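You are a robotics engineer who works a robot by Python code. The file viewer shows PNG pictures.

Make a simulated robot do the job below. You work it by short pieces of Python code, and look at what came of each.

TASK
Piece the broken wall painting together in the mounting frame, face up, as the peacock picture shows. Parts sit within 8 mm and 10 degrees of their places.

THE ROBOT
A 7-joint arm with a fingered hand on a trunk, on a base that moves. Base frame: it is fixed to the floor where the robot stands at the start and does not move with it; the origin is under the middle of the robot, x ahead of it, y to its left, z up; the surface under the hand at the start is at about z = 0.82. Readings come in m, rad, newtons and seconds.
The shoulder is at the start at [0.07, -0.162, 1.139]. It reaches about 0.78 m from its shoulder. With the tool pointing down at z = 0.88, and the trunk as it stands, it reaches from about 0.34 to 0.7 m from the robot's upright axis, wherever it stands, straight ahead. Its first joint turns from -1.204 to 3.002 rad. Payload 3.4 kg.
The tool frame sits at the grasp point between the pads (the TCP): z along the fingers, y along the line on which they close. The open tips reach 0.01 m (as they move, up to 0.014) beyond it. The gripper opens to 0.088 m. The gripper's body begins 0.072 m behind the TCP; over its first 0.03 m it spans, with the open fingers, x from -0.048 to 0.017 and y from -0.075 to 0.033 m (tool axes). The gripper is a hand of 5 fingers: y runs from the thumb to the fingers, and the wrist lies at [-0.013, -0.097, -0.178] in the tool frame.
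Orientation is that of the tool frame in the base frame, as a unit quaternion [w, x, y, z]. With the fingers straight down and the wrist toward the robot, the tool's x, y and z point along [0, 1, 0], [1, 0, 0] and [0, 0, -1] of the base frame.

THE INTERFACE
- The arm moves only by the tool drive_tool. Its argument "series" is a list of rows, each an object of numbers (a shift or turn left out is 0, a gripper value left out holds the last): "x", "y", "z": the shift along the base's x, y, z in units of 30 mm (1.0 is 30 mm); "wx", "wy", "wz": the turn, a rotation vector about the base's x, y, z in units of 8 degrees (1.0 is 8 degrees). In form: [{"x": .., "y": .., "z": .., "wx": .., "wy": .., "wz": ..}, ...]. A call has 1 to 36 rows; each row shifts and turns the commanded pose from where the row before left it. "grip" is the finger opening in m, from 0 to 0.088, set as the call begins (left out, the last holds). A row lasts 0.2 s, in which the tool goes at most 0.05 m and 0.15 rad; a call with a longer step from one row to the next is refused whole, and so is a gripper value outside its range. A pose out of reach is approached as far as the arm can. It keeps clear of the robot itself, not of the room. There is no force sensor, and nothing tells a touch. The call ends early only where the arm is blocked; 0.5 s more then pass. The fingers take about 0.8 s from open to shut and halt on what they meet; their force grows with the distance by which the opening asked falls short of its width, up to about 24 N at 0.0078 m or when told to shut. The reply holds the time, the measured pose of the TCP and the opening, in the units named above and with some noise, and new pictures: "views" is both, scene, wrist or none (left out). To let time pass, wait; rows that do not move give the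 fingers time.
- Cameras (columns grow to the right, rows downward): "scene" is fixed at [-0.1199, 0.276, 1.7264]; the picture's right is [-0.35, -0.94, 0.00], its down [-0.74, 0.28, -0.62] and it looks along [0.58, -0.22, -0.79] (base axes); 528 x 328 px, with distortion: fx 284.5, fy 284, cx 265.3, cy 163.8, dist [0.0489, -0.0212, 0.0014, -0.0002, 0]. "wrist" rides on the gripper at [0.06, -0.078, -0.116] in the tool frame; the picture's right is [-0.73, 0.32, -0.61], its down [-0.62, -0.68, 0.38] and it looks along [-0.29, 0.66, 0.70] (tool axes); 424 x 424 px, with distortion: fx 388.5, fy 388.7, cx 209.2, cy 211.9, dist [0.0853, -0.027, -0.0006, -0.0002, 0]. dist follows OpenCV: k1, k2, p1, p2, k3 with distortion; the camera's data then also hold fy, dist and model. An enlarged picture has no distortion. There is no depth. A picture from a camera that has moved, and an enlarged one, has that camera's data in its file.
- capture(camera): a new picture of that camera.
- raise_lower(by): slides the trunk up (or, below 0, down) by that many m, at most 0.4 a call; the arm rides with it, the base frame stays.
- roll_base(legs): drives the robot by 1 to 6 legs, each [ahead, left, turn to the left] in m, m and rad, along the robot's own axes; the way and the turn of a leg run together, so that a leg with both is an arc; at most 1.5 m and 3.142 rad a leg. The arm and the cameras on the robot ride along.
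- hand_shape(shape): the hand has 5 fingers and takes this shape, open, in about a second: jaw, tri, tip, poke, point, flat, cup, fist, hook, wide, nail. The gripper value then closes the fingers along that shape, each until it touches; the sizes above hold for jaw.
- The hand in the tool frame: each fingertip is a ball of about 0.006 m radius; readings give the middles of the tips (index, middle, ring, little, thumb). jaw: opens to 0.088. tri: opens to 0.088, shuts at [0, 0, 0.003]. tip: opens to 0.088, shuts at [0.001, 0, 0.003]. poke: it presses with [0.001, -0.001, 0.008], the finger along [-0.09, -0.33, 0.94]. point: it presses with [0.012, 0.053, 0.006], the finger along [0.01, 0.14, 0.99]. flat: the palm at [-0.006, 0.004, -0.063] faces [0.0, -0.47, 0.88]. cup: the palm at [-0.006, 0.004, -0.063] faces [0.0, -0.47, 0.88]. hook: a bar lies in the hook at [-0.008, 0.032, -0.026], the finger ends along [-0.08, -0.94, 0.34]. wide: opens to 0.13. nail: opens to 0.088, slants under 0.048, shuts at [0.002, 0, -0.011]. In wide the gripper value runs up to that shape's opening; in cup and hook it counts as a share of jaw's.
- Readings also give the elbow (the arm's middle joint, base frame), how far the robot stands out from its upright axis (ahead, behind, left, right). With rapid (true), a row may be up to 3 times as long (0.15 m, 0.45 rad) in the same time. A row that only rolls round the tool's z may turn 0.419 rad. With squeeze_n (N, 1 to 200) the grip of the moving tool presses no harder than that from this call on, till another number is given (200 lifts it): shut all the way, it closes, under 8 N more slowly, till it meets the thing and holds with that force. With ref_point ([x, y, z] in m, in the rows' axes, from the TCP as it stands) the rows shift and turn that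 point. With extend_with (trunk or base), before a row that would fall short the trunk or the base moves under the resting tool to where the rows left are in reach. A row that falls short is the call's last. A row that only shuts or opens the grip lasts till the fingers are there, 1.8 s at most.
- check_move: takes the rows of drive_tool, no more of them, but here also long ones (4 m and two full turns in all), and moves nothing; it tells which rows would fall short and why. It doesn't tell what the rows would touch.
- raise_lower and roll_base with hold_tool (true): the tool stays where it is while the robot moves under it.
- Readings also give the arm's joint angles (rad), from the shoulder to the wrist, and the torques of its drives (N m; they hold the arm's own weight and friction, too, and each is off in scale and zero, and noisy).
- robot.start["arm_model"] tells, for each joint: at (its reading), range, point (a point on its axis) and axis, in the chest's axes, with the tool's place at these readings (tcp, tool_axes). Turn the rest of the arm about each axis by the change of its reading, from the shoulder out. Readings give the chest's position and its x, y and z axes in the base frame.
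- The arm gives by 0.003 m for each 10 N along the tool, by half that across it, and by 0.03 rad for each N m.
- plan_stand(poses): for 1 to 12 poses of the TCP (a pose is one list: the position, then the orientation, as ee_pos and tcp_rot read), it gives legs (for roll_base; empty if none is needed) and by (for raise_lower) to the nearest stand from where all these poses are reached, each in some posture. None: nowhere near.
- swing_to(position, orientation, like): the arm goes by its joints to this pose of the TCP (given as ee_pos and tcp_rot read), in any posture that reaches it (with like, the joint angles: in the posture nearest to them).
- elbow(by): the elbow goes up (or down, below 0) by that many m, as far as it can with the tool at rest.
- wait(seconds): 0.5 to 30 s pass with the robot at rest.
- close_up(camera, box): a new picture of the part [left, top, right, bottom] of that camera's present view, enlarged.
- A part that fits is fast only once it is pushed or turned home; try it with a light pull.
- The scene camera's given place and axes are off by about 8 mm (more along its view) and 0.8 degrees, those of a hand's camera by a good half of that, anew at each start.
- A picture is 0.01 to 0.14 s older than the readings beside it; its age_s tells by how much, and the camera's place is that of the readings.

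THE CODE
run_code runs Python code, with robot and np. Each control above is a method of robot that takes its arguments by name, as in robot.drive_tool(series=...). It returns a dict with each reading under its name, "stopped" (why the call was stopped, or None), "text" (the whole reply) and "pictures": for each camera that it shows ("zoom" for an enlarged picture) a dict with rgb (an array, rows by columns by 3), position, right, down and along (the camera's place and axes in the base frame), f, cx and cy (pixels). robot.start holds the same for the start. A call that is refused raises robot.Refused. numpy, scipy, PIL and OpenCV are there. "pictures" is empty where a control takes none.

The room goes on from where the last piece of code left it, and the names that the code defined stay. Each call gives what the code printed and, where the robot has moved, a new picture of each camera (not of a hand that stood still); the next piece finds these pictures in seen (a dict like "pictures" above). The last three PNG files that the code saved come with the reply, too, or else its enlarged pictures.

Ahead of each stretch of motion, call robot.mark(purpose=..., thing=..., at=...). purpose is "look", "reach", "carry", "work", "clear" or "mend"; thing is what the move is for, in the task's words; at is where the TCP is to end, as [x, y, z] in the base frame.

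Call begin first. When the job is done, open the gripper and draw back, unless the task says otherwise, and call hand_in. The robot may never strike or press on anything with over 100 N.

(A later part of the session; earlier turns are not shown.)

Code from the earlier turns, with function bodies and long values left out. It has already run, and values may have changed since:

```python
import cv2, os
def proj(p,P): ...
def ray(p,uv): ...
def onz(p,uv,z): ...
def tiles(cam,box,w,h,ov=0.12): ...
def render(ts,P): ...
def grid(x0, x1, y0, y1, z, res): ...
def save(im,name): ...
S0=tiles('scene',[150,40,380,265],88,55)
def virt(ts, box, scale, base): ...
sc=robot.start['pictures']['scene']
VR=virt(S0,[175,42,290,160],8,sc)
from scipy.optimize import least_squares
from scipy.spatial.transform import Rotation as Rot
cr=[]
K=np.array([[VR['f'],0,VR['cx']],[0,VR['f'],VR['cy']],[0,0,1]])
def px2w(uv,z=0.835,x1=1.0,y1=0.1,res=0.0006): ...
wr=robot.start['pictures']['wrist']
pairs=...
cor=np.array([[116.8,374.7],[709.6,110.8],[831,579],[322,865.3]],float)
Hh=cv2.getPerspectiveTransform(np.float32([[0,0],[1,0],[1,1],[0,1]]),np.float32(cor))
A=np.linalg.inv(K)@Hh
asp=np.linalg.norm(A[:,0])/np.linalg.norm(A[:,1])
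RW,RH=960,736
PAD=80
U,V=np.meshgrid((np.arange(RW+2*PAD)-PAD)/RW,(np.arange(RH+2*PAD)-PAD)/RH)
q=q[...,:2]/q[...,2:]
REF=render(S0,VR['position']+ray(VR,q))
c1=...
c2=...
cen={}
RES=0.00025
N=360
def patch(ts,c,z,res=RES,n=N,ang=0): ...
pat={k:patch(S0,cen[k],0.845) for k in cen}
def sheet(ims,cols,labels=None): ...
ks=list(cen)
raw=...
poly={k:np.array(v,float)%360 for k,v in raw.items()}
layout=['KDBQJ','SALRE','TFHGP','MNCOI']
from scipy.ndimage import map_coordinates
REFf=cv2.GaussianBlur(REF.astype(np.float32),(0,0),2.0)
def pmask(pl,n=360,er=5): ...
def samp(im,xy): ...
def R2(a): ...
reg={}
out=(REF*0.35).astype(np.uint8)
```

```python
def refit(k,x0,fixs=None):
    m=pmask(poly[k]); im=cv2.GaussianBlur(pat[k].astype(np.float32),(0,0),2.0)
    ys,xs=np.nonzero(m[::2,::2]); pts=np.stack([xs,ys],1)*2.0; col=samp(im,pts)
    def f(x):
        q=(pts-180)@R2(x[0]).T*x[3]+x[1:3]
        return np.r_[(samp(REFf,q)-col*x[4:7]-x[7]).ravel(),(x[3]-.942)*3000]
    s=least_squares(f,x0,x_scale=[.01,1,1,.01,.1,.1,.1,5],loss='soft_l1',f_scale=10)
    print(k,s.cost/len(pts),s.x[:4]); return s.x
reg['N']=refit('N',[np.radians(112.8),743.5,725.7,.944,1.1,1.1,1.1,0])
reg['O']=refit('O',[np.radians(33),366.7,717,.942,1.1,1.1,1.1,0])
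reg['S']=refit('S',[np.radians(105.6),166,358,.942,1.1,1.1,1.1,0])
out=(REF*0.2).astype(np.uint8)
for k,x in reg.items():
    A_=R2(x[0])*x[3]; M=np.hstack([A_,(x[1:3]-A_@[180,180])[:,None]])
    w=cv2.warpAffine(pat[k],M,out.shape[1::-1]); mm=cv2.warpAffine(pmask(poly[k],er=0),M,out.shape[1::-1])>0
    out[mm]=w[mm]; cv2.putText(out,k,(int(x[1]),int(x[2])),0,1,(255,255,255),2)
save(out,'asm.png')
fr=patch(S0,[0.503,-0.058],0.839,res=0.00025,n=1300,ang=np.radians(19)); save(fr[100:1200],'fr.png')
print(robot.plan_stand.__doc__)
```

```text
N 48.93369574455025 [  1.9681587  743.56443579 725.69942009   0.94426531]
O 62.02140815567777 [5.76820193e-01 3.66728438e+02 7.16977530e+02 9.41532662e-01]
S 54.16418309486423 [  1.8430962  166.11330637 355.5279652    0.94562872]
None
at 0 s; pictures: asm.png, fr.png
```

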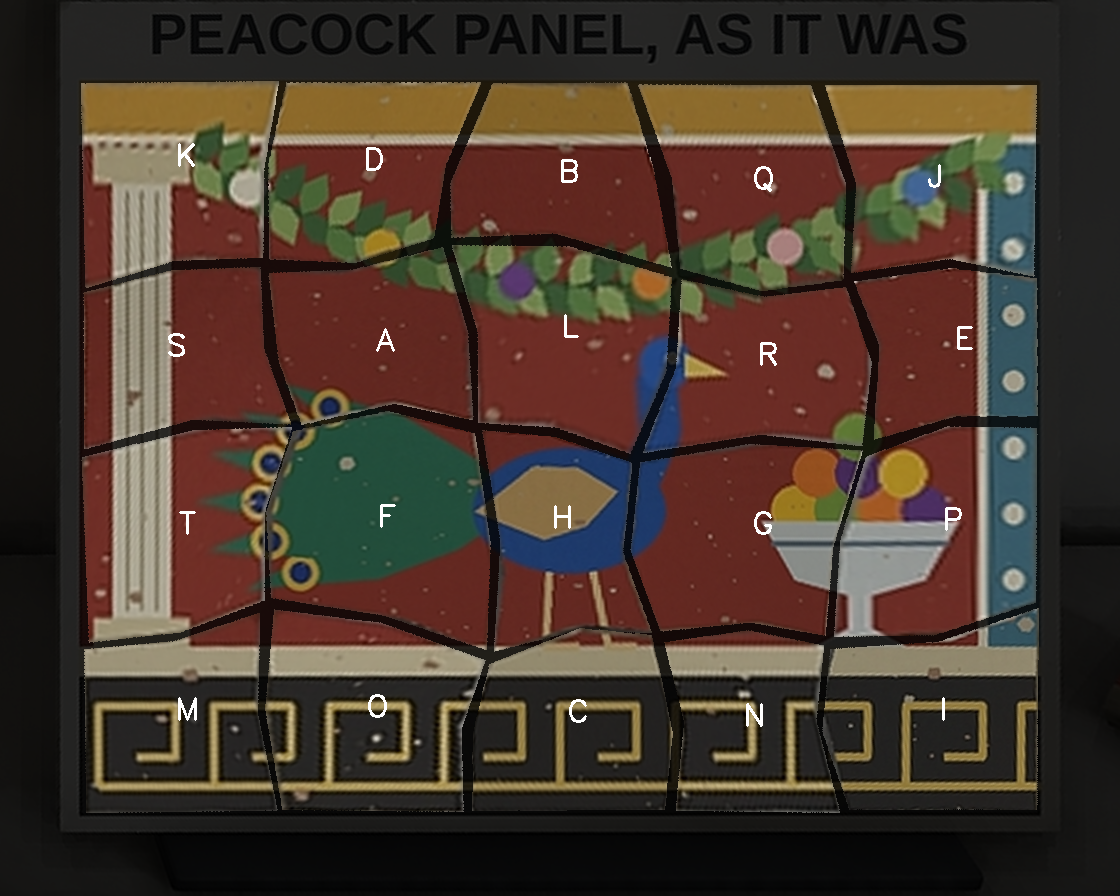

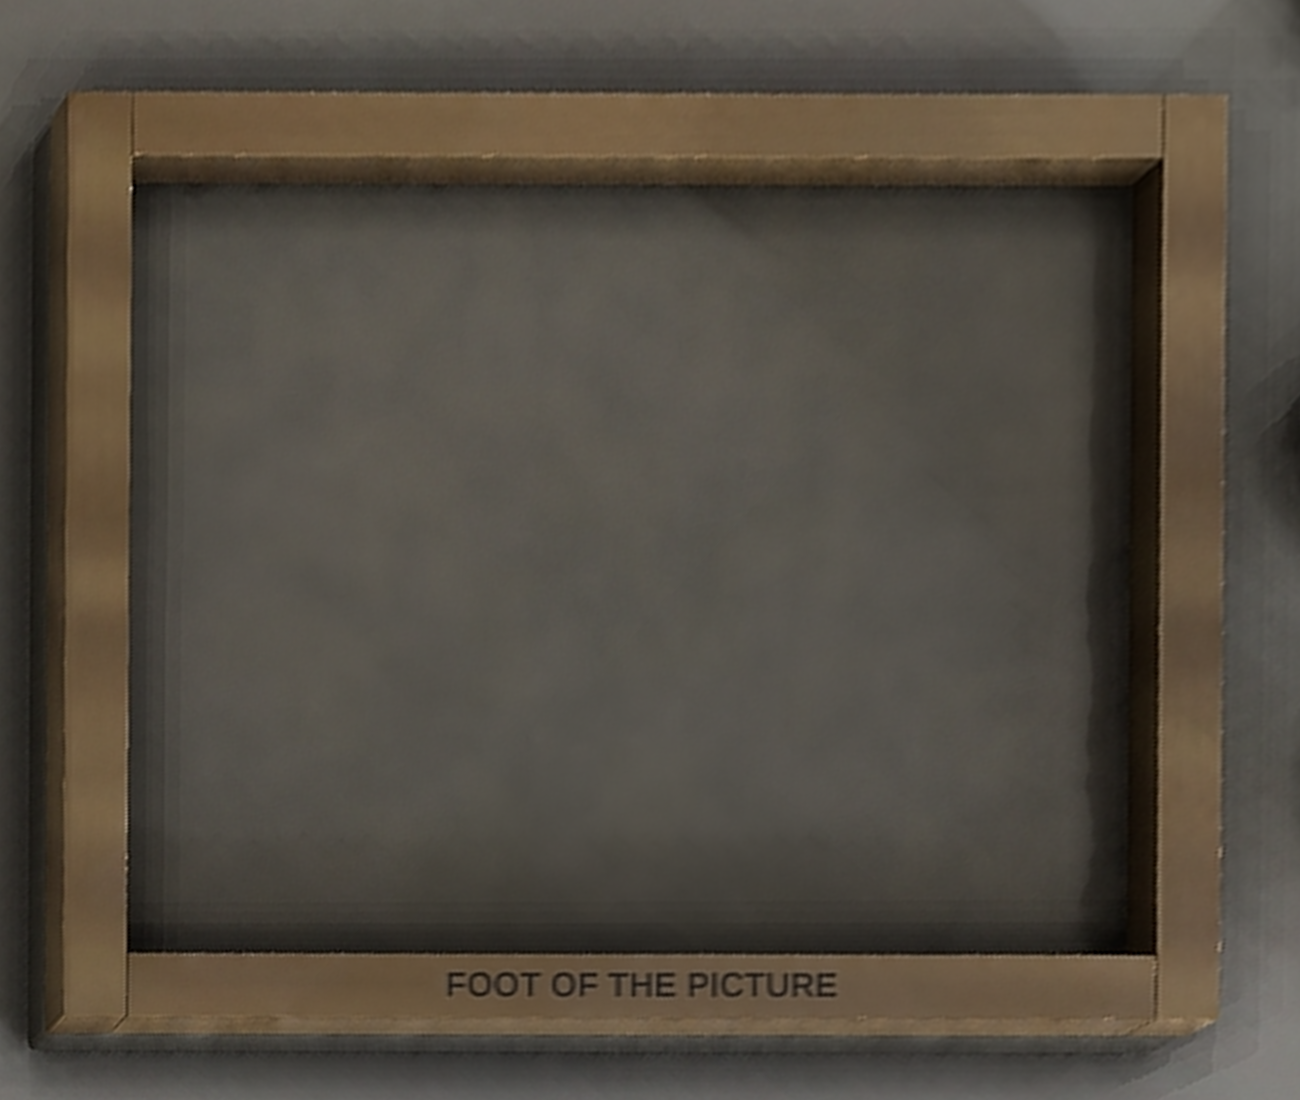

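```python
am=robot.start['arm_model']
Q0=np.array(am['at']); QR=np.array(am['range']); JP=np.array(am['point']); JA=np.array(am['axis']); JA/=np.linalg.norm(JA,axis=1)[:,None]
TCP0=np.array(am['tcp']); TR0=Rot.from_matrix(np.array(am['tool_axes']).T).as_matrix()
def rod(a,t):
    Kx=np.array([[0,-a[2],a[1]],[a[2],0,-a[0]],[-a[1],a[0],0]]); return np.eye(3)+np.sin(t)*Kx+(1-np.cos(t))*Kx@Kx
def fk(q):
    R=np.eye(3); t=np.zeros(3); ps=[]; ax=[]
    for i in range(7):
        ps.append(R@JP[i]+t); ax.append(R@JA[i])
        Ri=rod(JA[i],q[i]-Q0[i]); t=t+R@(JP[i]-Ri@JP[i]); R=R@Ri
    return R@TCP0+t,R@TR0,np.array(ps),np.array(ax)
RD=np.array([[0,1,0],[1,0,0],[0,0,-1.]]).T
def Rz(a): return rod([0,0,1],a)
def Ryaw(a): return Rz(a)@RD
def quat(R): q=Rot.from_matrix(R).as_quat(); return [q[3],q[0],q[1],q[2]]
def qmat(q): return Rot.from_quat([q[1],q[2],q[3],q[0]]).as_matrix()
def ik(p,R,q,it=40,mg=0.08):
    q=np.array(q,float); lo=QR[:,0]+mg; hi=QR[:,1]-mg
    for _ in range(it):
        pp,RR,ps,ax=fk(q); e=np.r_[p-pp,0.2*Rot.from_matrix(R@RR.T).as_rotvec()]
        if np.linalg.norm(e)<3e-4: return q,True
        J=np.vstack([np.cross(ax,pp-ps).T,0.2*ax.T]); w=np.ones(7)
        for _2 in range(3):
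            Jw=J*w; dq=w*(Jw.T@np.linalg.solve(Jw@Jw.T+2e-5*np.eye(6),e))
            bad=((q+dq<lo)&(dq<0)&(q<=lo+1e-6))|((q+dq>hi)&(dq>0)&(q>=hi-1e-6))
            if not bad.any(): break
            w[bad]=0
        dq*=min(1,0.4/max(1e-9,abs(dq).max())); q=np.clip(q+dq,lo,hi)
    return q,False
import time; t0=time.time()
def yawrange(p,q0=Q0):
    p=np.array(p); res=[]
    # start from the radial heading
    a0=np.arctan2(p[1]+0.16,p[0]-0.07)
    q=q0.copy(); ok=False
    for s in np.linspace(0,1,6)[1:]:
        q,ok=ik(TCP0+(p-TCP0)*s,Ryaw(a0*s),q)
    if not ok: return None
    for sg in (-1,1):
        qq=q.copy(); a=a0
        while abs(a-a0)<4.5:
            qn,ok=ik(p,Ryaw(a+sg*np.radians(10)),qq)
            if not ok: break
            qq=qn; a+=sg*np.radians(10)
        res.append(int(round(np.degrees(a))))
    return res
for h in (1.139,1.25,1.35):
  print('chest',h)
  for x in (0.3,0.4,0.5,0.6,0.7):
    print(x,[yawrange([x,y,0.84-h]) for y in (0.3,0.15,0,-0.15,-0.3,-0.45)])
print(time.time()-t0)
```

```text
chest 1.139
0.3 [None, None, None, None, None, [-122, 208]]
0.4 [None, None, None, None, [-73, 107], [-71, 69]]
0.5 [None, None, None, None, [-38, 42], [-64, 16]]
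0.6 [None, None, None, None, None, None]
0.7 [None, None, None, None, None, None]
chest 1.25
0.3 [None, None, None, None, [-31, 229], [-122, -2]]
0.4 [None, None, None, None, None, [-151, 79]]
0.5 [None, None, None, None, None, None]
0.6 [None, None, None, None, None, None]
0.7 [None, None, None, None, None, None]
chest 1.35
0.3 [None, None, None, None, [-91, 229], [-142, -2]]
0.4 [None, None, None, None, None, [-141, 49]]
0.5 [None, None, None, None, None, None]
0.6 [None, None, None, None, None, None]
0.7 [None, None, None, None, None, None]
7.8444554805755615
at 0 s; pictures: none, as the robot has not moved
```

```python
print(fk(Q0)[0],fk(Q0)[1].round(2))
def rows_to(p0,R0,p1,R1,n=1):
    d=(np.array(p1)-p0)/n/0.03; w=Rot.from_matrix(R1@R0.T).as_rotvec()/n/np.radians(8)
    return [dict(x=d[0],y=d[1],z=d[2],wx=w[0],wy=w[1],wz=w[2]) for _ in range(n)]
p0=np.array(robot.start['ee_pos'])
r=robot.check_move(series=rows_to(p0,RD,[0.5,-0.06,0.84],RD)); print(r['text']); print(r.keys())
q=Q0.copy()
for s in np.linspace(0,1,11)[1:]:
    q,ok=ik(TCP0+(np.array([0.5,-0.06,0.84-1.139])-TCP0)*s,RD,q); print(q.round(2),ok)
print(np.linalg.norm(JP[3]-JP[1]),np.linalg.norm(JP[5]-JP[3]),np.linalg.norm(JP[6]-JP[5]),TR0.T@(JP[5]-TCP0),TR0.T@JA[6])
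```

```text
[ 0.442  -0.3178  0.0179] [[-0.  1. -0.]
 [ 1.  0. -0.]
 [-0. -0. -1.]]
would fall short: row 1 (row 1: joint 1, 2 at its end (1 is at the shoulder); short by 0.069 m and 0.0 rad; another posture of the arm reaches the last pose; with extend_with the robot looks for a place from which the rows are in reach)
fingertips at the last pose, as now bent (base frame): [[0.55, -0.054, 0.839], [0.551, -0.068, 0.838], [0.551, -0.082, 0.841], [0.549, -0.095, 0.857], [0.451, -0.059, 0.84]]
dict_keys(['stopped', 'text', 'would fall short', 'fingertips at the last pose, as now bent (base frame)', 'pictures'])
[-0.09  2.14  0.3   2.01  1.78 -0.94  0.66] True
[-0.19  2.19  0.29  2.09  1.66 -0.83  0.84] True
[-0.3   2.27  0.31  2.15  1.52 -0.74  1.05] True
[-0.43  2.34  0.34  2.19  1.33 -0.68  1.29] True
[-0.58  2.41  0.41  2.21  1.14 -0.69  1.53] True
[-0.74  2.47  0.49  2.21  0.99 -0.74  1.71] True
[-0.93  2.49  0.63  2.18  0.89 -0.85  1.79] True
[-1.07  2.49  0.71  2.15  0.81 -0.88  1.83] False
[-1.07  2.49  0.65  2.15  0.71 -0.76  1.91] False
[-1.07  2.49  0.6   2.15  0.63 -0.67  1.98] False
0.31020667304234445 0.26259499233610684 0.05506014892824031 [-0.01269825 -0.09684927 -0.17783831] [5.34180230e-05 6.01868113e-01 7.98595500e-01]
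at 0 s; pictures: scene, wrist
```

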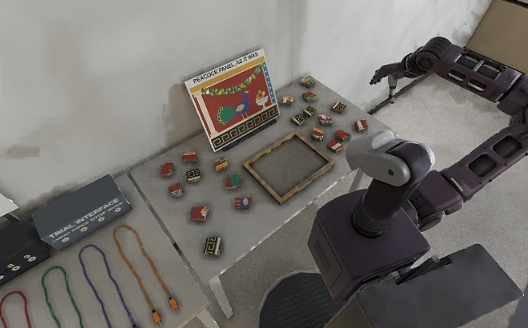

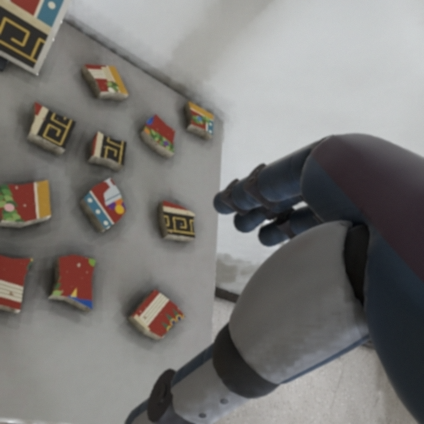

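```python
KS=np.array([[[0,-a[2],a[1]],[a[2],0,-a[0]],[-a[1],a[0],0]] for a in JA]); KS2=KS@KS
def fkb(q):
    n=len(q); R=np.tile(np.eye(3),(n,1,1)); t=np.zeros((n,3)); ps=np.zeros((n,7,3)); ax=np.zeros((n,7,3))
    for i in range(7):
        ps[:,i]=R@JP[i]+t; ax[:,i]=R@JA[i]; d=q[:,i]-Q0[i]
        Ri=np.eye(3)+np.sin(d)[:,None,None]*KS[i]+(1-np.cos(d))[:,None,None]*KS2[i]
        t=t+np.einsum('nij,nj->ni',R,JP[i]-Ri@JP[i]); R=R@Ri
    return R@TCP0+t,R@TR0,ps,ax
def ikb(p,R,q,it=40,mg=0.1,lo=None,hi=None):
    q=q.copy(); lo=QR[:,0]+mg if lo is None else lo; hi=QR[:,1]-mg if hi is None else hi
    for _ in range(it):
        pp,RR,ps,ax=fkb(q); e=np.hstack([p-pp,0.2*Rot.from_matrix(R@RR.transpose(0,2,1)).as_rotvec()])
        J=np.concatenate([np.cross(ax,pp[:,None]-ps),0.2*ax],2).transpose(0,2,1); w=np.ones_like(q)
        for _2 in range(2):
            Jw=J*w[:,None]; dq=np.einsum('nij,ni->nj',Jw,np.linalg.solve(Jw@Jw.transpose(0,2,1)+5e-5*np.eye(6),e[...,None])[...,0])
            w[((dq<0)&(q<=lo+1e-6))|((dq>0)&(q>=hi-1e-6))]=0
        dq*=np.minimum(1,0.5/np.maximum(1e-9,abs(dq).max(1)))[:,None]; q=np.clip(q+dq,lo,hi)
    return q,np.linalg.norm(e,axis=1)<1e-3,ps
rng=np.random.default_rng(0)
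yaws=np.arange(-180,180,15)
def feas(p,ns=24):
    Rs=np.repeat(np.array([Ryaw(np.radians(a)) for a in yaws]),ns,0)
    lo=QR[:,0]+.1; hi=QR[:,1]-.1; hi[1]=1.5
    q0=rng.uniform(lo,hi,(len(Rs),7))
    q,ok,ps=ikb(np.tile(p,(len(Rs),1)),Rs,q0,lo=lo,hi=hi)
    ok&=(ps[:,3,2]>p[2]+0.12)
    return q.reshape(len(yaws),ns,7),ok.reshape(len(yaws),ns)
print(' '*14+''.join('|' if a%90==0 else ' ' for a in yaws))
t0=time.time()
for h in (1.139,1.3):
  print('chest',h)
  for x in (0.35,0.45,0.55,0.65):
    s=''
    for y in (0.2,0,-0.2,-0.4):
        q,ok=feas(np.array([x,y,0.84-h])); s+=f'{x:.2f} {y:5.2f} '+''.join('#' if o else '.' for o in ok.any(1))+'  '
    print(s)
print(time.time()-t0)
```

```text
|     |     |     |     
chest 1.139
0.35  0.20 ..............##########  0.35  0.00 ######..#####..#########  0.35 -0.20 ##.............#########  0.35 -0.40 ####################..##  
0.45  0.20 ............##########..  0.45  0.00 .......#################  0.45 -0.20 .........#############..  0.45 -0.40 .#####.############.....  
0.55  0.20 ............#######.....  0.55  0.00 ........#############...  0.55 -0.20 .......#############....  0.55 -0.40 ....#############.......  
0.65  0.20 ........................  0.65  0.00 .........########.......  0.65 -0.20 .......##########.......  0.65 -0.40 ........#####...........  
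chest 1.3
0.35  0.20 .............#########..  0.35  0.00 ######....##############  0.35 -0.20 ######..################  0.35 -0.40 ########################  
0.45  0.20 ............#######.....  0.45  0.00 ........###############.  0.45 -0.20 .######################.  0.45 -0.40 ..################......  
0.55  0.20 ........................  0.55  0.00 ........###########.....  0.55 -0.20 .....#############......  0.55 -0.40 ......########..........  
0.65  0.20 ........................  0.65  0.00 ........................  0.65 -0.20 ..........####..........  0.65 -0.40 ........................  
11.397392988204956
at 0 s; pictures: none, as the robot has not moved
```

```python
r=robot.capture(camera='wrist'); print(r.keys()); print(r['text'])
L=[robot.capture(camera='wrist') for _ in range(6)]
for r in L: print(r['pictures']['wrist']['position'],r['pictures']['wrist']['along'],r.get('ee_pos'))
L=[robot.close_up(camera='wrist',box=[0,0,106,106]) for _ in range(2)]
for r in L: print(r['pictures']['zoom']['position'],r['pictures']['zoom']['f'],r['pictures']['zoom']['cx'],r['text'])
print(os.cpu_count())
try:
    import numba; print('numba')
except Exception as e: print(e)
V=virt(tiles('scene',[170,200,400,328],132,82),[170,200,400,328],4,sc); save(V['rgb'],'base.png')
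```

```text
dict_keys(['stopped', 'text', 'taken', 'pictures'])
taken
[ 0.3628 -0.2629  1.2691] [ 0.657  -0.2882 -0.6966] None
[ 0.3628 -0.2629  1.2691] [ 0.657  -0.2882 -0.6966] None
[ 0.3628 -0.2629  1.2691] [ 0.657  -0.2882 -0.6966] None
[ 0.3628 -0.2629  1.2691] [ 0.657  -0.2882 -0.6966] None
[ 0.3628 -0.2629  1.2691] [ 0.657  -0.2882 -0.6966] None
[ 0.3628 -0.2629  1.2691] [ 0.657  -0.2882 -0.6966] None
[ 0.3628 -0.2629  1.2691] 1595.1 836.3 4.11 times; it has an f, cx and cy of its own
[ 0.3628 -0.2629  1.2691] 1595.1 836.3 4.11 times; it has an f, cx and cy of its own
2
No module named 'numba'
at 0 s; pictures: base.png
```

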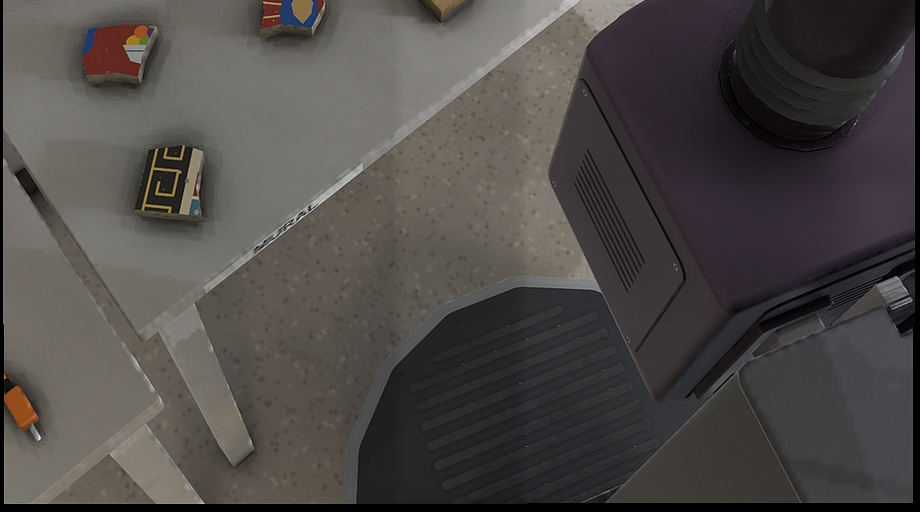

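```python
pz,Rz0,psz,axz=fk(np.zeros(7)); np.set_printoptions(suppress=True,linewidth=160,precision=4)
print(psz,axz,pz,Rz0,sep='\n')
# geometry of pieces in painting coordinates (x = up in picture, y = left, like the base frame)
SPX=0.00025/0.942
def ref2p(q): q=np.asarray(q,float); return np.stack([-(q[...,1]-PAD-RH/2)*SPX,-(q[...,0]-PAD-RW/2)*SPX],-1)
def centroid(P):
    x,y=P.T; x1,y1=np.roll(x,-1),np.roll(y,-1); c=x*y1-x1*y; return np.array([((x+x1)*c).sum(),((y+y1)*c).sum()])/(3*c.sum())
PG={};HOME={};POSE={}
for k,x in reg.items():
    P=ref2p((poly[k]-180)@R2(x[0]).T*x[3]+x[1:3]); c=centroid(P); HOME[k]=c; PG[k]=P-c
    cp=centroid(poly[k]); POSE[k]=np.array([cen[k][0]-(cp[1]-180)*RES,cen[k][1]-(cp[0]-180)*RES,(x[0]+np.pi)%(2*np.pi)-np.pi])
    print(k,HOME[k],POSE[k][:2],np.degrees(POSE[k][2]).round(1),(PG[k].max(0)-PG[k].min(0)))
FR=np.array([0.503+0.0,-0.058,np.radians(19)])
fc=np.array([[133,156],[1163,159],[1155,956],[127,953]],float); fc[:,1]+=100
fw=np.array([0.503,-0.058])+np.stack([-(fc[:,1]-650),-(fc[:,0]-650)],1)*0.00025@R2(np.radians(19)).T
FR[:2]=fw.mean(0); d=(fw[0]-fw[1])+(fw[3]-fw[2]); FR[2]=np.arctan2(d[1],d[0])-np.pi/2; print(FR,np.degrees(FR[2]))
```

```text
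[[ 0.0699 -0.0926  0.0002]
 [ 0.0699 -0.1592  0.0004]
 [ 0.0699 -0.1594 -0.0923]
 [ 0.0984 -0.1599 -0.3085]
 [ 0.07   -0.16   -0.392 ]
 [ 0.0701 -0.1605 -0.5695]
 [ 0.0701 -0.1606 -0.6246]]
[[ 0.     -1.      0.0022]
 [-1.     -0.     -0.0002]
 [ 0.0002 -0.0022 -1.    ]
 [ 0.     -1.      0.0022]
 [ 0.0003 -0.0021 -1.    ]
 [-0.     -1.      0.002 ]
 [ 0.0003 -0.0021 -1.    ]]
[ 0.0405 -0.1482 -0.7699]
[[ 0.0001  0.7988 -0.6016]
 [ 1.     -0.0013 -0.0016]
 [-0.0021 -0.6016 -0.7988]]
K [0.0731 0.1028] [ 0.8568 -0.2035] -34.4 [0.0549 0.0525]
D [0.0747 0.053 ] [0.5916 0.1947] -170.8 [0.0477 0.0563]
B [ 0.074  -0.0001] [0.6716 0.3024] -14.3 [0.0489 0.0586]
Q [ 0.0705 -0.0509] [ 0.6041 -0.2361] -51.7 [0.0547 0.055 ]
J [ 0.073 -0.101] [ 0.9475 -0.3597] 21.8 [0.0506 0.056 ]
S [0.0251 0.1018] [ 0.5182 -0.2718] 105.6 [0.0482 0.0549]
A [0.0292 0.0496] [0.641  0.3984] 73.6 [0.047  0.0542]
L [ 0.029  -0.0016] [ 0.8452 -0.3139] -166.8 [0.0551 0.0583]
R [ 0.021  -0.0543] [ 0.5613 -0.3313] 115.6 [0.0459 0.0607]
E [ 0.027  -0.1041] [0.5309 0.3805] -87.2 [0.0453 0.0485]
T [-0.0216  0.1017] [ 0.5833 -0.4422] -14.1 [0.057  0.0557]
F [-0.02    0.0467] [0.4959 0.1716] -99.1 [0.0633 0.0594]
H [-0.0242  0.    ] [0.393  0.1689] -114.9 [0.0586 0.0448]
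G [-0.023  -0.0481] [0.4076 0.3231] -20.3 [0.0507 0.0614]
P [-0.0227 -0.1008] [ 0.6709 -0.309 ] -111.9 [0.0556 0.0537]
M [-0.0734  0.1017] [ 0.7152 -0.1989] 105.0 [0.053  0.0511]
N [-0.0733 -0.0505] [ 0.7486 -0.2696] 112.8 [0.0483 0.0466]
C [-0.074  -0.0036] [0.5746 0.308 ] 178.9 [0.0484 0.053 ]
O [-0.071   0.0516] [ 0.7247 -0.409 ] 33.0 [0.0535 0.0583]
I [-0.0723 -0.1003] [0.2746 0.3077] -116.4 [0.0534 0.0573]
[ 0.5011 -0.0572  0.3287] 18.83295738431912
at 0 s; pictures: none, as the robot has not moved
```

```python
SH=np.array([0.07,-0.1592,0.0]); E0=np.array([0.0285,0,-0.309]); F0=np.array([-0.0285,0,-0.261]); WT=np.array([-0.0127,-0.0968,-0.1778])
RT0=np.array([[0,0.7986,-0.6019],[1,0,0],[0,-0.6019,-0.7986]])
def Ryb(a):
    c,s=np.cos(a),np.sin(a); R=np.zeros(a.shape+(3,3)); R[...,0,0]=c;R[...,0,2]=s;R[...,1,1]=1;R[...,2,0]=-s;R[...,2,2]=c; return R
PHI=np.radians(np.arange(-180,180,6))
def aik(p,R,phi=PHI):
    # p (n,3), R (n,3,3) in chest axes -> q (n,nphi,2,7), margin, elbow
    W=p+R@WT-SH; d=np.linalg.norm(W,axis=1); l1,l2=np.linalg.norm(E0),np.linalg.norm(F0)
    cg=(d*d-l1*l1-l2*l2)/(2*l1*l2); reach=cg<1
    q4=np.arccos(np.clip(cg,-1,1))+np.arctan(.0285/.309)+np.arctan(.0285/.261)
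    R4=Ryb(-q4); w0=E0+R4@F0; a0=w0/np.linalg.norm(w0,axis=1)[:,None]
    b0=E0-(a0@E0)[:,None]*a0; b0/=np.maximum(1e-9,np.linalg.norm(b0,axis=1))[:,None]
    b0=np.cross(np.array([0,1.,0]),a0); M0=np.stack([a0,b0,np.cross(a0,b0)],-1)
    a=W/d[:,None]; dn=np.array([0,0,-1.])+a[:,2:3]*a; dn/=np.linalg.norm(dn,axis=1)[:,None]; sd=np.cross(a,dn)
    b=np.cos(phi)[None,:,None]*dn[:,None]+np.sin(phi)[None,:,None]*sd[:,None]; aa=np.broadcast_to(a[:,None],b.shape)
    Rs=np.stack([aa,b,np.cross(aa,b)],-1)@M0.transpose(0,2,1)[:,None]
    q2=-np.arcsin(np.clip(-Rs[...,1,2],-1,1)); q1=-np.arctan2(Rs[...,0,2],Rs[...,2,2]); q3=-np.arctan2(Rs[...,1,0],Rs[...,1,1])
    Rw=(Rs@R4[:,None]).swapaxes(-1,-2)@(R@RT0.T)[:,None]
    be=np.arccos(np.clip(Rw[...,2,2],-1,1)); al=np.arctan2(Rw[...,1,2],Rw[...,0,2]); ga=np.arctan2(Rw[...,2,1],-Rw[...,2,0])
    wrap=lambda x:(x+np.pi)%(2*np.pi)-np.pi
    q4b=np.broadcast_to(q4[:,None],q1.shape)
    q=np.stack([np.stack([q1,q2,q3,q4b,-al,-be,-ga],-1),np.stack([q1,q2,q3,q4b,wrap(np.pi-al),be,wrap(np.pi-ga)],-1)],2)
    m=np.minimum(q-QR[:,0],QR[:,1]-q).min(-1); m=np.minimum(m,(q4b-0.35)[...,None]); m[~reach]=-1
    el=Rs@E0+SH
    m[(el[...,2]<p[:,2:3]+0.10)|((el[...,1]>-0.17)&(el[...,0]<0.22))]=-1
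    return q,m,el
q,m,el=aik(np.array([[0.5,-0.06,-0.3]]),RD[None]); i=np.unravel_index(m.argmax(),m.shape); print(q[i],m[i],fk(q[i])[0],fk(q[i])[1].round(2))
# table of margins
GX=np.arange(0.15,0.801,0.025); GY=np.arange(-0.8,0.501,0.025); GH=[1.14,1.22,1.30,1.38]; GA=np.radians(np.arange(-180,180,10))
t0=time.time(); TB=np.zeros((len(GH),len(GX),len(GY),len(GA)),np.float32)
for ih,h in enumerate(GH):
  X,Y=np.meshgrid(GX,GY,indexing='ij'); P=np.stack([X.ravel(),Y.ravel(),np.full(X.size,0.85-h)],1)
  for ia,a in enumerate(GA):
    q,m,el=aik(P,np.tile(Ryaw(a),(len(P),1,1)),np.radians(np.arange(-100,101,10))); TB[ih,:,:,ia]=m.max((1,2)).reshape(X.shape)
print(time.time()-t0)
for ih in (0,2):
  for x in (0.3,0.4,0.5,0.6):
    print(GH[ih],x,'  '.join(''.join('#' if v>.3 else '+' if v>.12 else '.' for v in TB[ih,np.argmin(abs(GX-x)),np.argmin(abs(GY-y))]) for y in (0.15,-0.05,-0.25,-0.45)))
```

```text
[ 1.7368  0.4767 -2.248   1.9679  0.7046 -1.04    1.9003] 0.3176294642184989 [ 0.4999 -0.0606 -0.2998] [[-0.  1.  0.]
 [ 1.  0. -0.]
 [-0.  0. -1.]]
7.754759311676025
1.14 0.3 .......................+###########+  ...........................+++###++.  .......................+++###++.....  .+#++++++++++++++###+++++...........
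1.14 0.4 .....................+##########++..  ....................++++########+...  .................++++#######++......  ...+++++++++++##########++..........
1.14 0.5 ...................+##########+.....  ..................++##########+.....  ................+##########++.......  .....+#+++++++#########+............
1.14 0.6 .................+++#####+..........  ................++#########+........  ..............++#########+..........  .........+##########+...............
1.3 0.3 .....................++###########++  +................+++###############+  ..............++##############+++...  +####++++++##############++.........
1.3 0.4 ...................+############+...  ..................++#############+..  ...............++############++.....  ..++###+++++#############+..........
1.3 0.5 ................+++########+........  ................++############+.....  ..............+#############+.......  .......+#############+..............
1.3 0.6 ....................................  .............++#########+...........  ...........++#########+.............  ....................................
at 0 s; pictures: none, as the robot has not moved
```

```python
robot.mark(purpose='reach',thing='wall painting fragments (shape the hand)',at=list(robot.start['ee_pos']))
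r=robot.hand_shape(shape='tri'); print(r['text'])
last=r
```

```text
time_s: 0.9
ee_pos: [0.4415, -0.3226, 1.1553]
tcp_rot: [-0.001, 0.706, 0.708, 0.001]
grip_width: 0.0863
shape: tri
fingertips: [[0.0075, 0.0488, 0.0021], [-0.0067, 0.05, 0.0034], [-0.0204, -0.006, -0.0421], [-0.0308, -0.0074, -0.0469], [-0.0001, -0.0494, 0.0008]]
joint angles: [-0.021, 2.103, 0.307, 1.906, 1.864, -1.052, 0.515]
joint torques: [4.69, 9.38, 4.57, -2.69, -0.15, 0.42, 0.0]
elbow: [0.1009, -0.4211, 1.3035]
trunk travel left (down, up): [-0.625, 0.315]
robot x, y, heading: [0.0028, -0.0021, -0.002]
stands out: [0.506, 0.261, 0.261, 0.501]
chest position: [0.0003, -0.0034, 1.1383]
chest axes: [[1.0, 0.0, -0.0001], [0.0, 1.0, 0.0022], [0.0001, -0.0022, 1.0]]
at 1 s; pictures: scene, wrist
```

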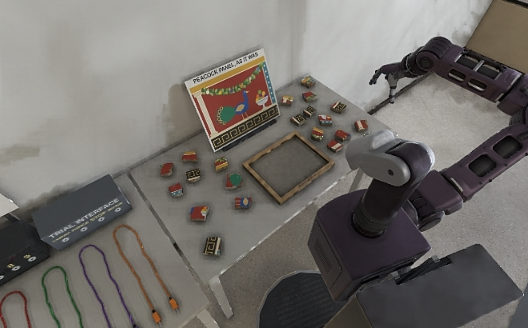

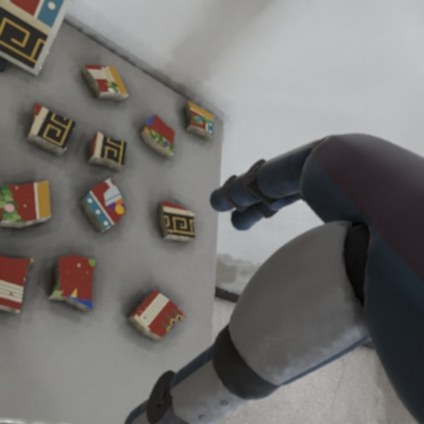

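```python
def dense(P,step=0.0004):
    out=[]
    for a,b in zip(P,np.roll(P,-1,0)):
        n=max(2,int(np.linalg.norm(b-a)/step)); out.append(a+(b-a)*np.arange(n)[:,None]/n)
    return np.vstack(out)
RB=0.006
def contact(D,lat,sg):
    # D in grasp frame (f along closing line, l lateral); ball comes from side sg
    dl=D[:,1]-lat; ok=abs(dl)<RB
    if not ok.any(): return None
    f=sg*D[ok,0]+np.sqrt(RB*RB-dl[ok]**2); i=f.argmax()
    return sg*f[i],np.arcsin(-dl[ok][i]/RB),D[ok][i]
def geval(k,psi,s,D=None):
    D=dense(PG[k]) if D is None else D
    G=D@R2(psi)
    t=contact(G,s,-1); a=contact(G,s+.0072,1); b=contact(G,s-.0068,1)
    if t is None or a is None or b is None: return None
    worst=0
    for ds in (-.003,0,.003):
        cs=[contact(G,s+ds,-1),contact(G,s+ds+.0072,1),contact(G,s+ds-.0068,1)]
        if any(c is None for c in cs): return None
        worst=max(worst,max(abs(c[1]) for c in cs))
    ff=(a[0]+b[0])/2
    return dict(psi=psi,s=s,mid=(ff+t[0])/2,w=ff-t[0]-2*RB,ang=np.degrees([t[1],a[1],b[1]]),worst=np.degrees(worst),dd=a[0]-b[0],
                cost=np.degrees(worst)*0.6+0.5*np.degrees(abs(t[1]))+0.4*np.degrees(abs(a[1]+b[1])/2)+abs(s)*1500+abs(a[0]-b[0])*2000)
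GR={}
for k in PG:
    D=dense(PG[k]); GR[k]={}
    for q_ in (0,90,180,-90):
        c=[geval(k,np.radians(q_+d),s,D) for d in range(-24,25,3) for s in np.arange(-.009,.0091,.0015)]
        GR[k][q_]=min([x for x in c if x],key=lambda x:x['cost'])
    print(k,' | '.join(f"{np.degrees(g['psi']):4.0f} s{g['s']*1e3:4.1f} w{g['w']*1e3:3.0f} wa{g['worst']:3.0f} c{g['cost']:3.0f}" for g in GR[k].values()))
from scipy.ndimage import map_coordinates
TBw=np.concatenate([TB,TB[...,:1]],-1)
def margin(st,xy,yaw):
    # st (n,4): x,y,heading,ih
    d=xy-st[:,:2]; c,s=np.cos(st[:,2]),np.sin(st[:,2]); x=c*d[:,0]+s*d[:,1]; y=-s*d[:,0]+c*d[:,1]
    a=((yaw-st[:,2]+np.pi)%(2*np.pi))/np.radians(10)
    return map_coordinates(TBw,[st[:,3],(x-GX[0])/.025,(y-GY[0])/.025,a],order=1,cval=-1)
def f2w(p): return FR[:2]+np.asarray(p)@R2(FR[2]).T
ST=np.array([[*f2w([v,-u]),np.radians(hd),ih] for v in np.arange(-.52,-.27,.03) for u in np.arange(-.5,.3,.04) for hd in range(-30,61,10) for ih in range(4)])
MG={}
for k in PG:
    MG[k]={}
    for q_,g in GR[k].items():
        a0=POSE[k][2]+g['psi']; a1=FR[2]+g['psi']
        m=np.minimum(margin(ST,POSE[k][:2],a0),margin(ST,f2w(HOME[k]),a1))
        MG[k][q_]=m
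    print(k,{q_:round(float(m.max()),2) for q_,m in MG[k].items()})
```

```text
K    3 s-3.0 w 47 wa  3 c  9 |   90 s-0.0 w 48 wa 10 c  7 |  189 s-0.0 w 48 wa 10 c 12 |  -93 s-0.0 w 48 wa  7 c  7
D   -3 s 3.0 w 48 wa  5 c 10 |   81 s-0.0 w 46 wa 11 c  9 |  186 s-1.5 w 47 wa 13 c 15 | -105 s-0.0 w 46 wa  9 c  9
B    0 s 6.0 w 40 wa  3 c 12 |   84 s-0.0 w 52 wa 18 c 28 |  174 s-0.0 w 41 wa 12 c 10 |  -78 s-0.0 w 53 wa 13 c 15
Q    9 s-0.0 w 55 wa 10 c 14 |  102 s-0.0 w 45 wa  9 c 12 |  177 s-0.0 w 53 wa 13 c 13 |  -81 s-0.0 w 44 wa 13 c 12
J    0 s 1.5 w 47 wa  9 c 12 |   96 s-0.0 w 49 wa 13 c 12 |  180 s-0.0 w 47 wa 13 c  9 |  -90 s-7.5 w 48 wa  5 c 17
S   15 s 6.0 w 40 wa  2 c 11 |   93 s-4.5 w 48 wa  5 c 12 |  186 s 1.5 w 41 wa 11 c 11 |  -81 s-0.0 w 49 wa 11 c 12
A    9 s 1.5 w 38 wa  9 c  9 |  102 s-0.0 w 50 wa  8 c  8 |  186 s-0.0 w 38 wa 18 c 17 |  -78 s-0.0 w 50 wa  9 c  9
L   -9 s-0.0 w 47 wa 10 c  9 |   96 s-0.0 w 51 wa 11 c 14 |  168 s-0.0 w 48 wa  9 c  9 |  -87 s-0.0 w 51 wa 12 c 13
R    0 s-0.0 w 38 wa 13 c 14 |   78 s-0.0 w 52 wa 10 c 11 |  180 s 1.5 w 38 wa 11 c 13 | -102 s-1.5 w 52 wa 11 c 18
E    3 s-1.5 w 38 wa 15 c 15 |   96 s-0.0 w 43 wa 16 c 14 |  186 s-0.0 w 40 wa 12 c  9 |  -90 s-4.5 w 42 wa  4 c 12
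T   15 s-0.0 w 50 wa  6 c  8 |   90 s-0.0 w 48 wa  4 c  5 |  195 s-0.0 w 50 wa  7 c  7 |  -90 s-7.5 w 47 wa  3 c 14
F  -15 s-3.0 w 53 wa  7 c 13 |   96 s 3.0 w 58 wa  4 c 10 |  168 s-0.0 w 53 wa  8 c  8 |  -87 s-0.0 w 58 wa  7 c  7
H   -3 s-0.0 w 52 wa 18 c 28 |   93 s-0.0 w 34 wa 10 c 11 |  186 s-0.0 w 53 wa 12 c 15 |  -87 s-0.0 w 34 wa 18 c 16
G    3 s-0.0 w 46 wa 11 c 10 |   81 s-1.5 w 53 wa  9 c 14 |  177 s 1.5 w 48 wa 11 c 11 |  -99 s-0.0 w 54 wa  8 c  8
P   21 s-0.0 w 51 wa  4 c  4 |   81 s-0.0 w 51 wa 10 c 14 |  198 s-0.0 w 51 wa  4 c  4 |  -90 s-4.5 w 52 wa  5 c 13
M    9 s-0.0 w 46 wa 10 c 12 |   93 s-0.0 w 46 wa  9 c 12 |  186 s-0.0 w 45 wa 12 c 12 |  -84 s-0.0 w 47 wa  8 c  9
N    0 s-0.0 w 47 wa 12 c  9 |   93 s-0.0 w 36 wa 13 c 16 |  174 s-0.0 w 48 wa  7 c 11 |  -87 s-0.0 w 37 wa 13 c 14
C    6 s-0.0 w 46 wa 17 c 19 |   84 s 1.5 w 52 wa  8 c  9 |  177 s 3.0 w 48 wa  4 c 11 |  -87 s-3.0 w 52 wa 11 c 13
O   -9 s-0.0 w 50 wa 11 c 15 |   87 s-0.0 w 52 wa 16 c 22 |  177 s-0.0 w 50 wa  5 c  8 |  -99 s-0.0 w 54 wa 11 c  8
I    9 s-0.0 w 45 wa 11 c 12 |   96 s-0.0 w 56 wa 15 c 13 |  183 s-3.0 w 44 wa  3 c 10 |  -93 s-0.0 w 57 wa  4 c  6
K {0: 0.47, 90: 0.9, 180: -0.03, -90: -0.2}
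D {0: 0.19, 90: 0.41, 180: 0.29, -90: 0.58}
B {0: 0.54, 90: 0.68, 180: 0.04, -90: 0.25}
Q {0: 0.74, 90: 0.81, 180: 0.37, -90: 0.39}
J {0: 0.35, 90: 0.12, 180: -0.49, -90: -0.09}
S {0: 0.56, 90: 0.59, 180: 0.27, -90: 0.24}
A {0: 0.63, 90: -0.26, 180: 0.01, -90: 0.51}
L {0: -0.18, 90: 0.63, 180: 0.56, -90: -0.07}
R {0: 0.52, 90: 0.46, 180: 0.25, -90: 0.44}
E {0: 0.03, 90: 0.31, 180: 0.34, -90: 0.07}
T {0: 0.59, 90: 0.67, 180: 0.24, -90: -0.02}
F {0: 0.39, 90: 0.42, 180: 0.61, -90: 0.17}
H {0: 0.33, 90: 0.23, 180: 0.44, -90: 0.38}
G {0: 0.32, 90: 0.66, 180: 0.33, -90: 0.12}
P {0: 0.54, 90: 0.66, 180: 0.42, -90: 0.01}
M {0: 0.34, 90: 0.13, 180: 0.43, -90: 0.08}
N {0: 0.4, 90: 0.15, 180: 0.46, -90: 0.13}
C {0: -0.07, 90: 0.02, 180: 0.36, -90: 0.55}
O {0: 0.42, 90: 0.55, 180: 0.3, -90: 0.07}
I {0: 0.15, 90: 0.03, 180: 0.39, -90: 0.65}
at 1 s; pictures: none, as the robot has not moved
```

```python
ks=list(PG)
BM=np.stack([np.max([np.where(GR[k][q_]['cost']<21,MG[k][q_],-1) for q_ in GR[k]],0) for k in ks],1)  # stands x pieces
def stinfo(s):
    d=(s[:2]-FR[:2])@R2(FR[2]); return f"xy {s[0]:.2f},{s[1]:.2f} (v {d[0]:.2f} u {-d[1]:.2f}) hd {np.degrees(s[2]):.0f} h {GH[int(s[3])]}"
left=[ks.index(k) for k in 'ABCDEFGHI']; right=[i for i in range(20) if i not in left]
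B4=BM.reshape(-1,4,20).max(1); ST4=ST[::4]
for nm,grp in (('left',left),('right',right)):
    for lab,B,SS in (('fixed h',BM,ST),('any h',B4,ST4)):
        sc_=np.sort(B[:,grp],1)
        for drop in (0,1,2):
            i=sc_[:,drop].argmax(); print(nm,lab,drop,stinfo(SS[i]),' '.join(f'{ks[j]}{B[i,j]:.2f}' for j in grp))
    idx=np.argsort(-(BM[:,grp]>0.22).sum(1))[:1500]; Bg=BM[:,grp]; best=[]
    for i in idx:
        v=np.maximum(Bg[i],Bg).min(1); j=v.argmax(); best.append((v[j],i,j))
    best.sort(reverse=True)
    for v,i,j in best[:3]: print('pair',round(v,2),stinfo(ST[i]),[ks[g] for g in grp if BM[i,g]>=v],'|',stinfo(ST[j]),[ks[g] for g in grp if BM[j,g]>=v])
```

```text
left fixed h 0 xy 0.10,0.25 (v -0.28 u -0.42) hd 20 h 1.3 A0.55 B0.25 C0.25 D0.15 E0.17 F0.20 G0.28 H0.33 I0.44
left fixed h 1 xy 0.07,0.33 (v -0.28 u -0.50) hd 20 h 1.38 A0.40 B0.54 C0.43 D0.34 E-0.99 F0.19 G0.19 H0.29 I0.65
left fixed h 2 xy 0.10,0.25 (v -0.28 u -0.42) hd 20 h 1.38 A0.24 B0.44 C0.32 D0.16 E-0.44 F0.25 G0.27 H0.37 I0.45
left any h 0 xy 0.11,0.21 (v -0.28 u -0.38) hd 20 h 1.14 A0.53 B0.40 C0.26 D0.16 E0.24 F0.33 G0.32 H0.34 I0.37
left any h 1 xy 0.11,0.21 (v -0.28 u -0.38) hd 20 h 1.14 A0.53 B0.40 C0.26 D0.16 E0.24 F0.33 G0.32 H0.34 I0.37
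left any h 2 xy 0.07,0.15 (v -0.34 u -0.34) hd 30 h 1.14 A0.32 B0.30 C0.30 D0.12 E0.16 F0.37 G0.28 H0.33 I0.36
pair 0.29 xy 0.14,0.14 (v -0.28 u -0.30) hd 30 h 1.38 ['B', 'E', 'F', 'G'] | xy 0.03,0.27 (v -0.34 u -0.46) hd 30 h 1.3 ['A', 'B', 'C', 'D', 'H', 'I']
pair 0.29 xy 0.03,0.27 (v -0.34 u -0.46) hd 30 h 1.3 ['A', 'B', 'C', 'D', 'H', 'I'] | xy 0.14,0.14 (v -0.28 u -0.30) hd 30 h 1.38 ['B', 'E', 'F', 'G']
pair 0.29 xy 0.14,0.14 (v -0.28 u -0.30) hd 20 h 1.38 ['E', 'F', 'G', 'I'] | xy 0.03,0.27 (v -0.34 u -0.46) hd 30 h 1.3 ['A', 'B', 'C', 'D', 'H', 'I']
right fixed h 0 xy 0.21,-0.43 (v -0.40 u 0.26) hd 60 h 1.3 K0.47 Q0.41 J0.03 S0.26 L0.39 R0.17 T0.33 P0.09 M0.02 N0.20 O-0.02
right fixed h 1 xy 0.20,-0.14 (v -0.31 u -0.02) hd 30 h 1.38 K0.21 Q0.76 J-1.00 S0.36 L0.30 R0.37 T0.44 P0.41 M0.24 N0.23 O0.18
right fixed h 2 xy 0.22,-0.09 (v -0.28 u -0.06) hd 30 h 1.38 K0.33 Q0.59 J-1.00 S0.37 L0.32 R0.28 T-1.00 P0.47 M0.34 N0.25 O0.32
right any h 0 xy 0.22,-0.30 (v -0.34 u 0.14) hd 40 h 1.14 K0.76 Q0.69 J0.05 S0.28 L0.29 R0.20 T0.44 P0.20 M0.05 N0.14 O0.11
right any h 1 xy 0.20,-0.05 (v -0.28 u -0.10) hd 20 h 1.14 K0.50 Q0.68 J-0.90 S0.33 L0.35 R0.32 T0.54 P0.49 M0.26 N0.26 O0.37
right any h 2 xy 0.19,-0.10 (v -0.31 u -0.06) hd 30 h 1.14 K0.54 Q0.69 J-0.86 S0.39 L0.39 R0.29 T0.46 P0.46 M0.17 N0.31 O0.30
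pair 0.26 xy 0.28,-0.28 (v -0.28 u 0.14) hd 40 h 1.38 ['K', 'Q', 'J', 'S', 'L', 'P', 'O'] | xy 0.14,-0.16 (v -0.37 u -0.02) hd 40 h 1.38 ['Q', 'S', 'R', 'T', 'P', 'M', 'N']
pair 0.26 xy 0.14,-0.16 (v -0.37 u -0.02) hd 40 h 1.38 ['Q', 'S', 'R', 'T', 'P', 'M', 'N'] | xy 0.28,-0.28 (v -0.28 u 0.14) hd 40 h 1.38 ['K', 'Q', 'J', 'S', 'L', 'P', 'O']
pair 0.26 xy 0.28,-0.28 (v -0.28 u 0.14) hd 50 h 1.38 ['K', 'Q', 'J', 'S', 'L', 'P', 'O'] | xy 0.14,-0.16 (v -0.37 u -0.02) hd 40 h 1.38 ['Q', 'S', 'R', 'T', 'P', 'M', 'N']
at 1 s; pictures: none, as the robot has not moved
```

```python
def w2f(p): d=(np.asarray(p)[...,:2]-FR[:2])@R2(FR[2]); return np.stack([d[...,0],-d[...,1]],-1)   # v,u
# board
bc=np.array([[80,320],[706,52],[842,583],[315,880]],float)
Hb=cv2.getPerspectiveTransform(np.float32([[0,0],[1,0],[1,1],[0,1]]),np.float32(bc)); A=np.linalg.inv(K)@Hb
Rc=np.stack([VR['right'],VR['down'],VR['along']],1); pts=np.array([Rc@A@[a,b,1] for a,b in [[0,0],[1,0],[1,1],[0,1]]])
t=(0.838-VR['position'][2])/pts[2:,2].mean(); BOARD=VR['position']+t*pts; print(BOARD,w2f(BOARD))
V=virt(tiles('scene',[280,20,456,240],132,82),[280,20,456,240],4,sc); save(V['rgb'],'r.png'); VRt=V
V=virt(tiles('scene',[60,100,260,328],132,82),[60,100,260,328],4,sc); save(V['rgb'],'l.png'); VLt=V
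```

```text
[[ 0.7778  0.242   1.1095]
 [ 0.8911 -0.0968  1.107 ]
 [ 0.7739 -0.1348  0.8368]
 [ 0.6606  0.2041  0.8392]] [[ 0.3585 -0.1939]
 [ 0.3563  0.1634]
 [ 0.2332  0.1615]
 [ 0.2353 -0.1958]]
at 1 s; pictures: r.png, l.png
```

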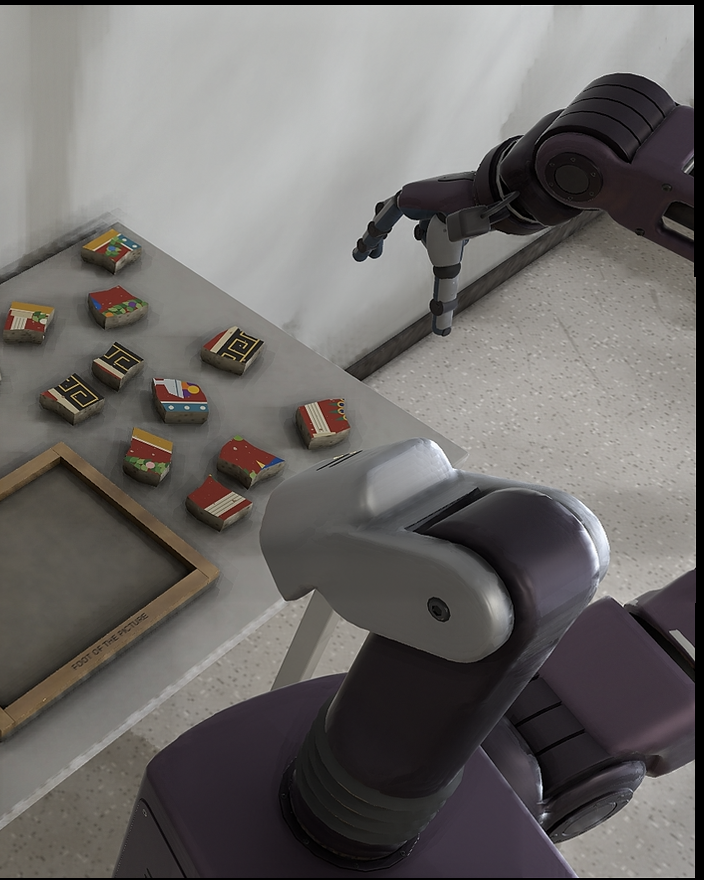

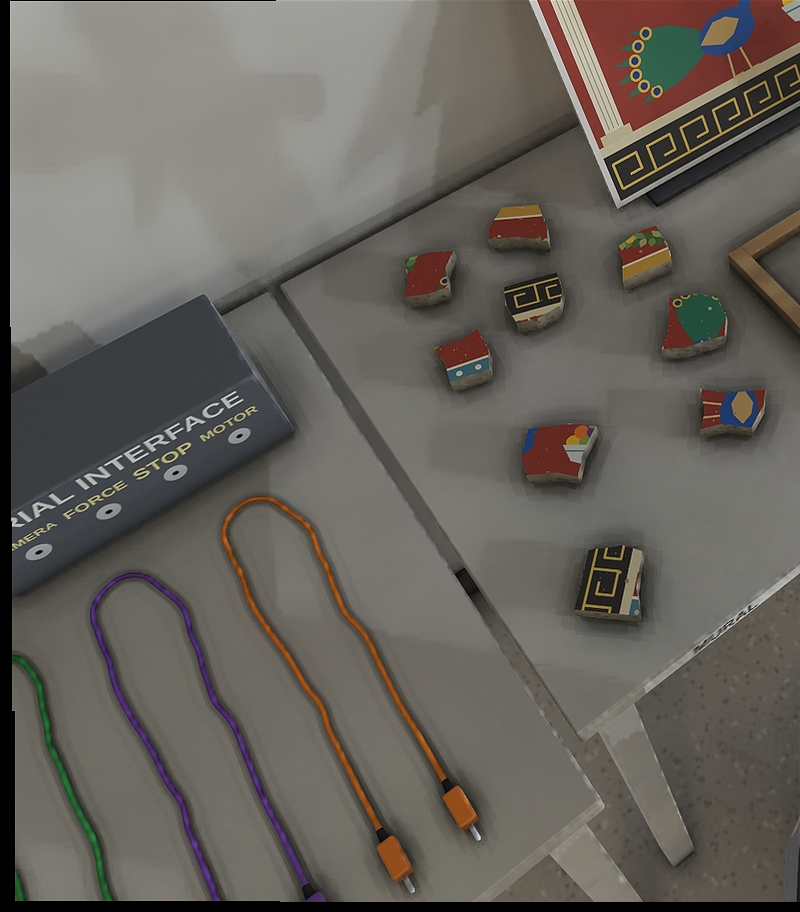

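```python
for nm,V,uv,z in [('table back right',VRt,(119,222),.829),('table front right',VRt,(468,455),.829),('skirt bottom',VRt,(365,380),.009),('skirt bottom',VRt,(600,218),.009),
  ('table back left',VLt,(283,287),.829),('table back',VLt,(575,128),.829),('table front left',VLt,(581,738),.829),('leg foot L',VLt,(680,862),0.009),('next table front',VLt,(603,808),.829),('box front right',VLt,(295,432),.829)]:
    p=onz(V,uv,z); print(nm,p,w2f(p))
for k in POSE: print(k,w2f(POSE[k][:2]),end='; ')
```

```text
table back right [ 1.0091 -0.4016  0.829 ] [0.3696 0.4899]
table front right [ 0.4899 -0.5689  0.829 ] [-0.1758  0.4807]
skirt bottom [ 1.3195 -1.2702  0.009 ] [0.383  1.4123]
skirt bottom [ 1.6244 -2.1716  0.009 ] [0.3806 2.3638]
table back left [0.6864 0.5353 0.829 ] [ 0.3666 -0.501 ]
table back [0.7984 0.2181 0.829 ] [ 0.3702 -0.1646]
table front left [0.1698 0.3596 0.829 ] [-0.1791 -0.5015]
leg foot L [0.2303 0.3478 0.009 ] [-0.1256 -0.4707]
next table front [0.1166 0.3559 0.829 ] [-0.2306 -0.5151]
box front right [0.5156 0.5383 0.829 ] [ 0.2059 -0.5589]
K [0.2894 0.2533]; D [ 0.1669 -0.2092]; B [ 0.2774 -0.2853]; Q [0.0397 0.2025]; J [0.3248 0.4304]; S [-0.0531  0.2086]; A [ 0.2794 -0.3861]; L [0.2427 0.354 ]; R [-0.0316  0.2789]; E [ 0.1695 -0.4046]; T [-0.0465  0.391 ]; F [ 0.0688 -0.2182]; H [-0.0293 -0.2489]; G [ 0.0342 -0.3901]; P [0.0794 0.2932]; M [0.1569 0.2032]; N [0.1656 0.2809]; C [ 0.1874 -0.322 ]; O [0.098  0.4051]; I [-0.0966 -0.4185];
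at 1 s; pictures: none, as the robot has not moved
```

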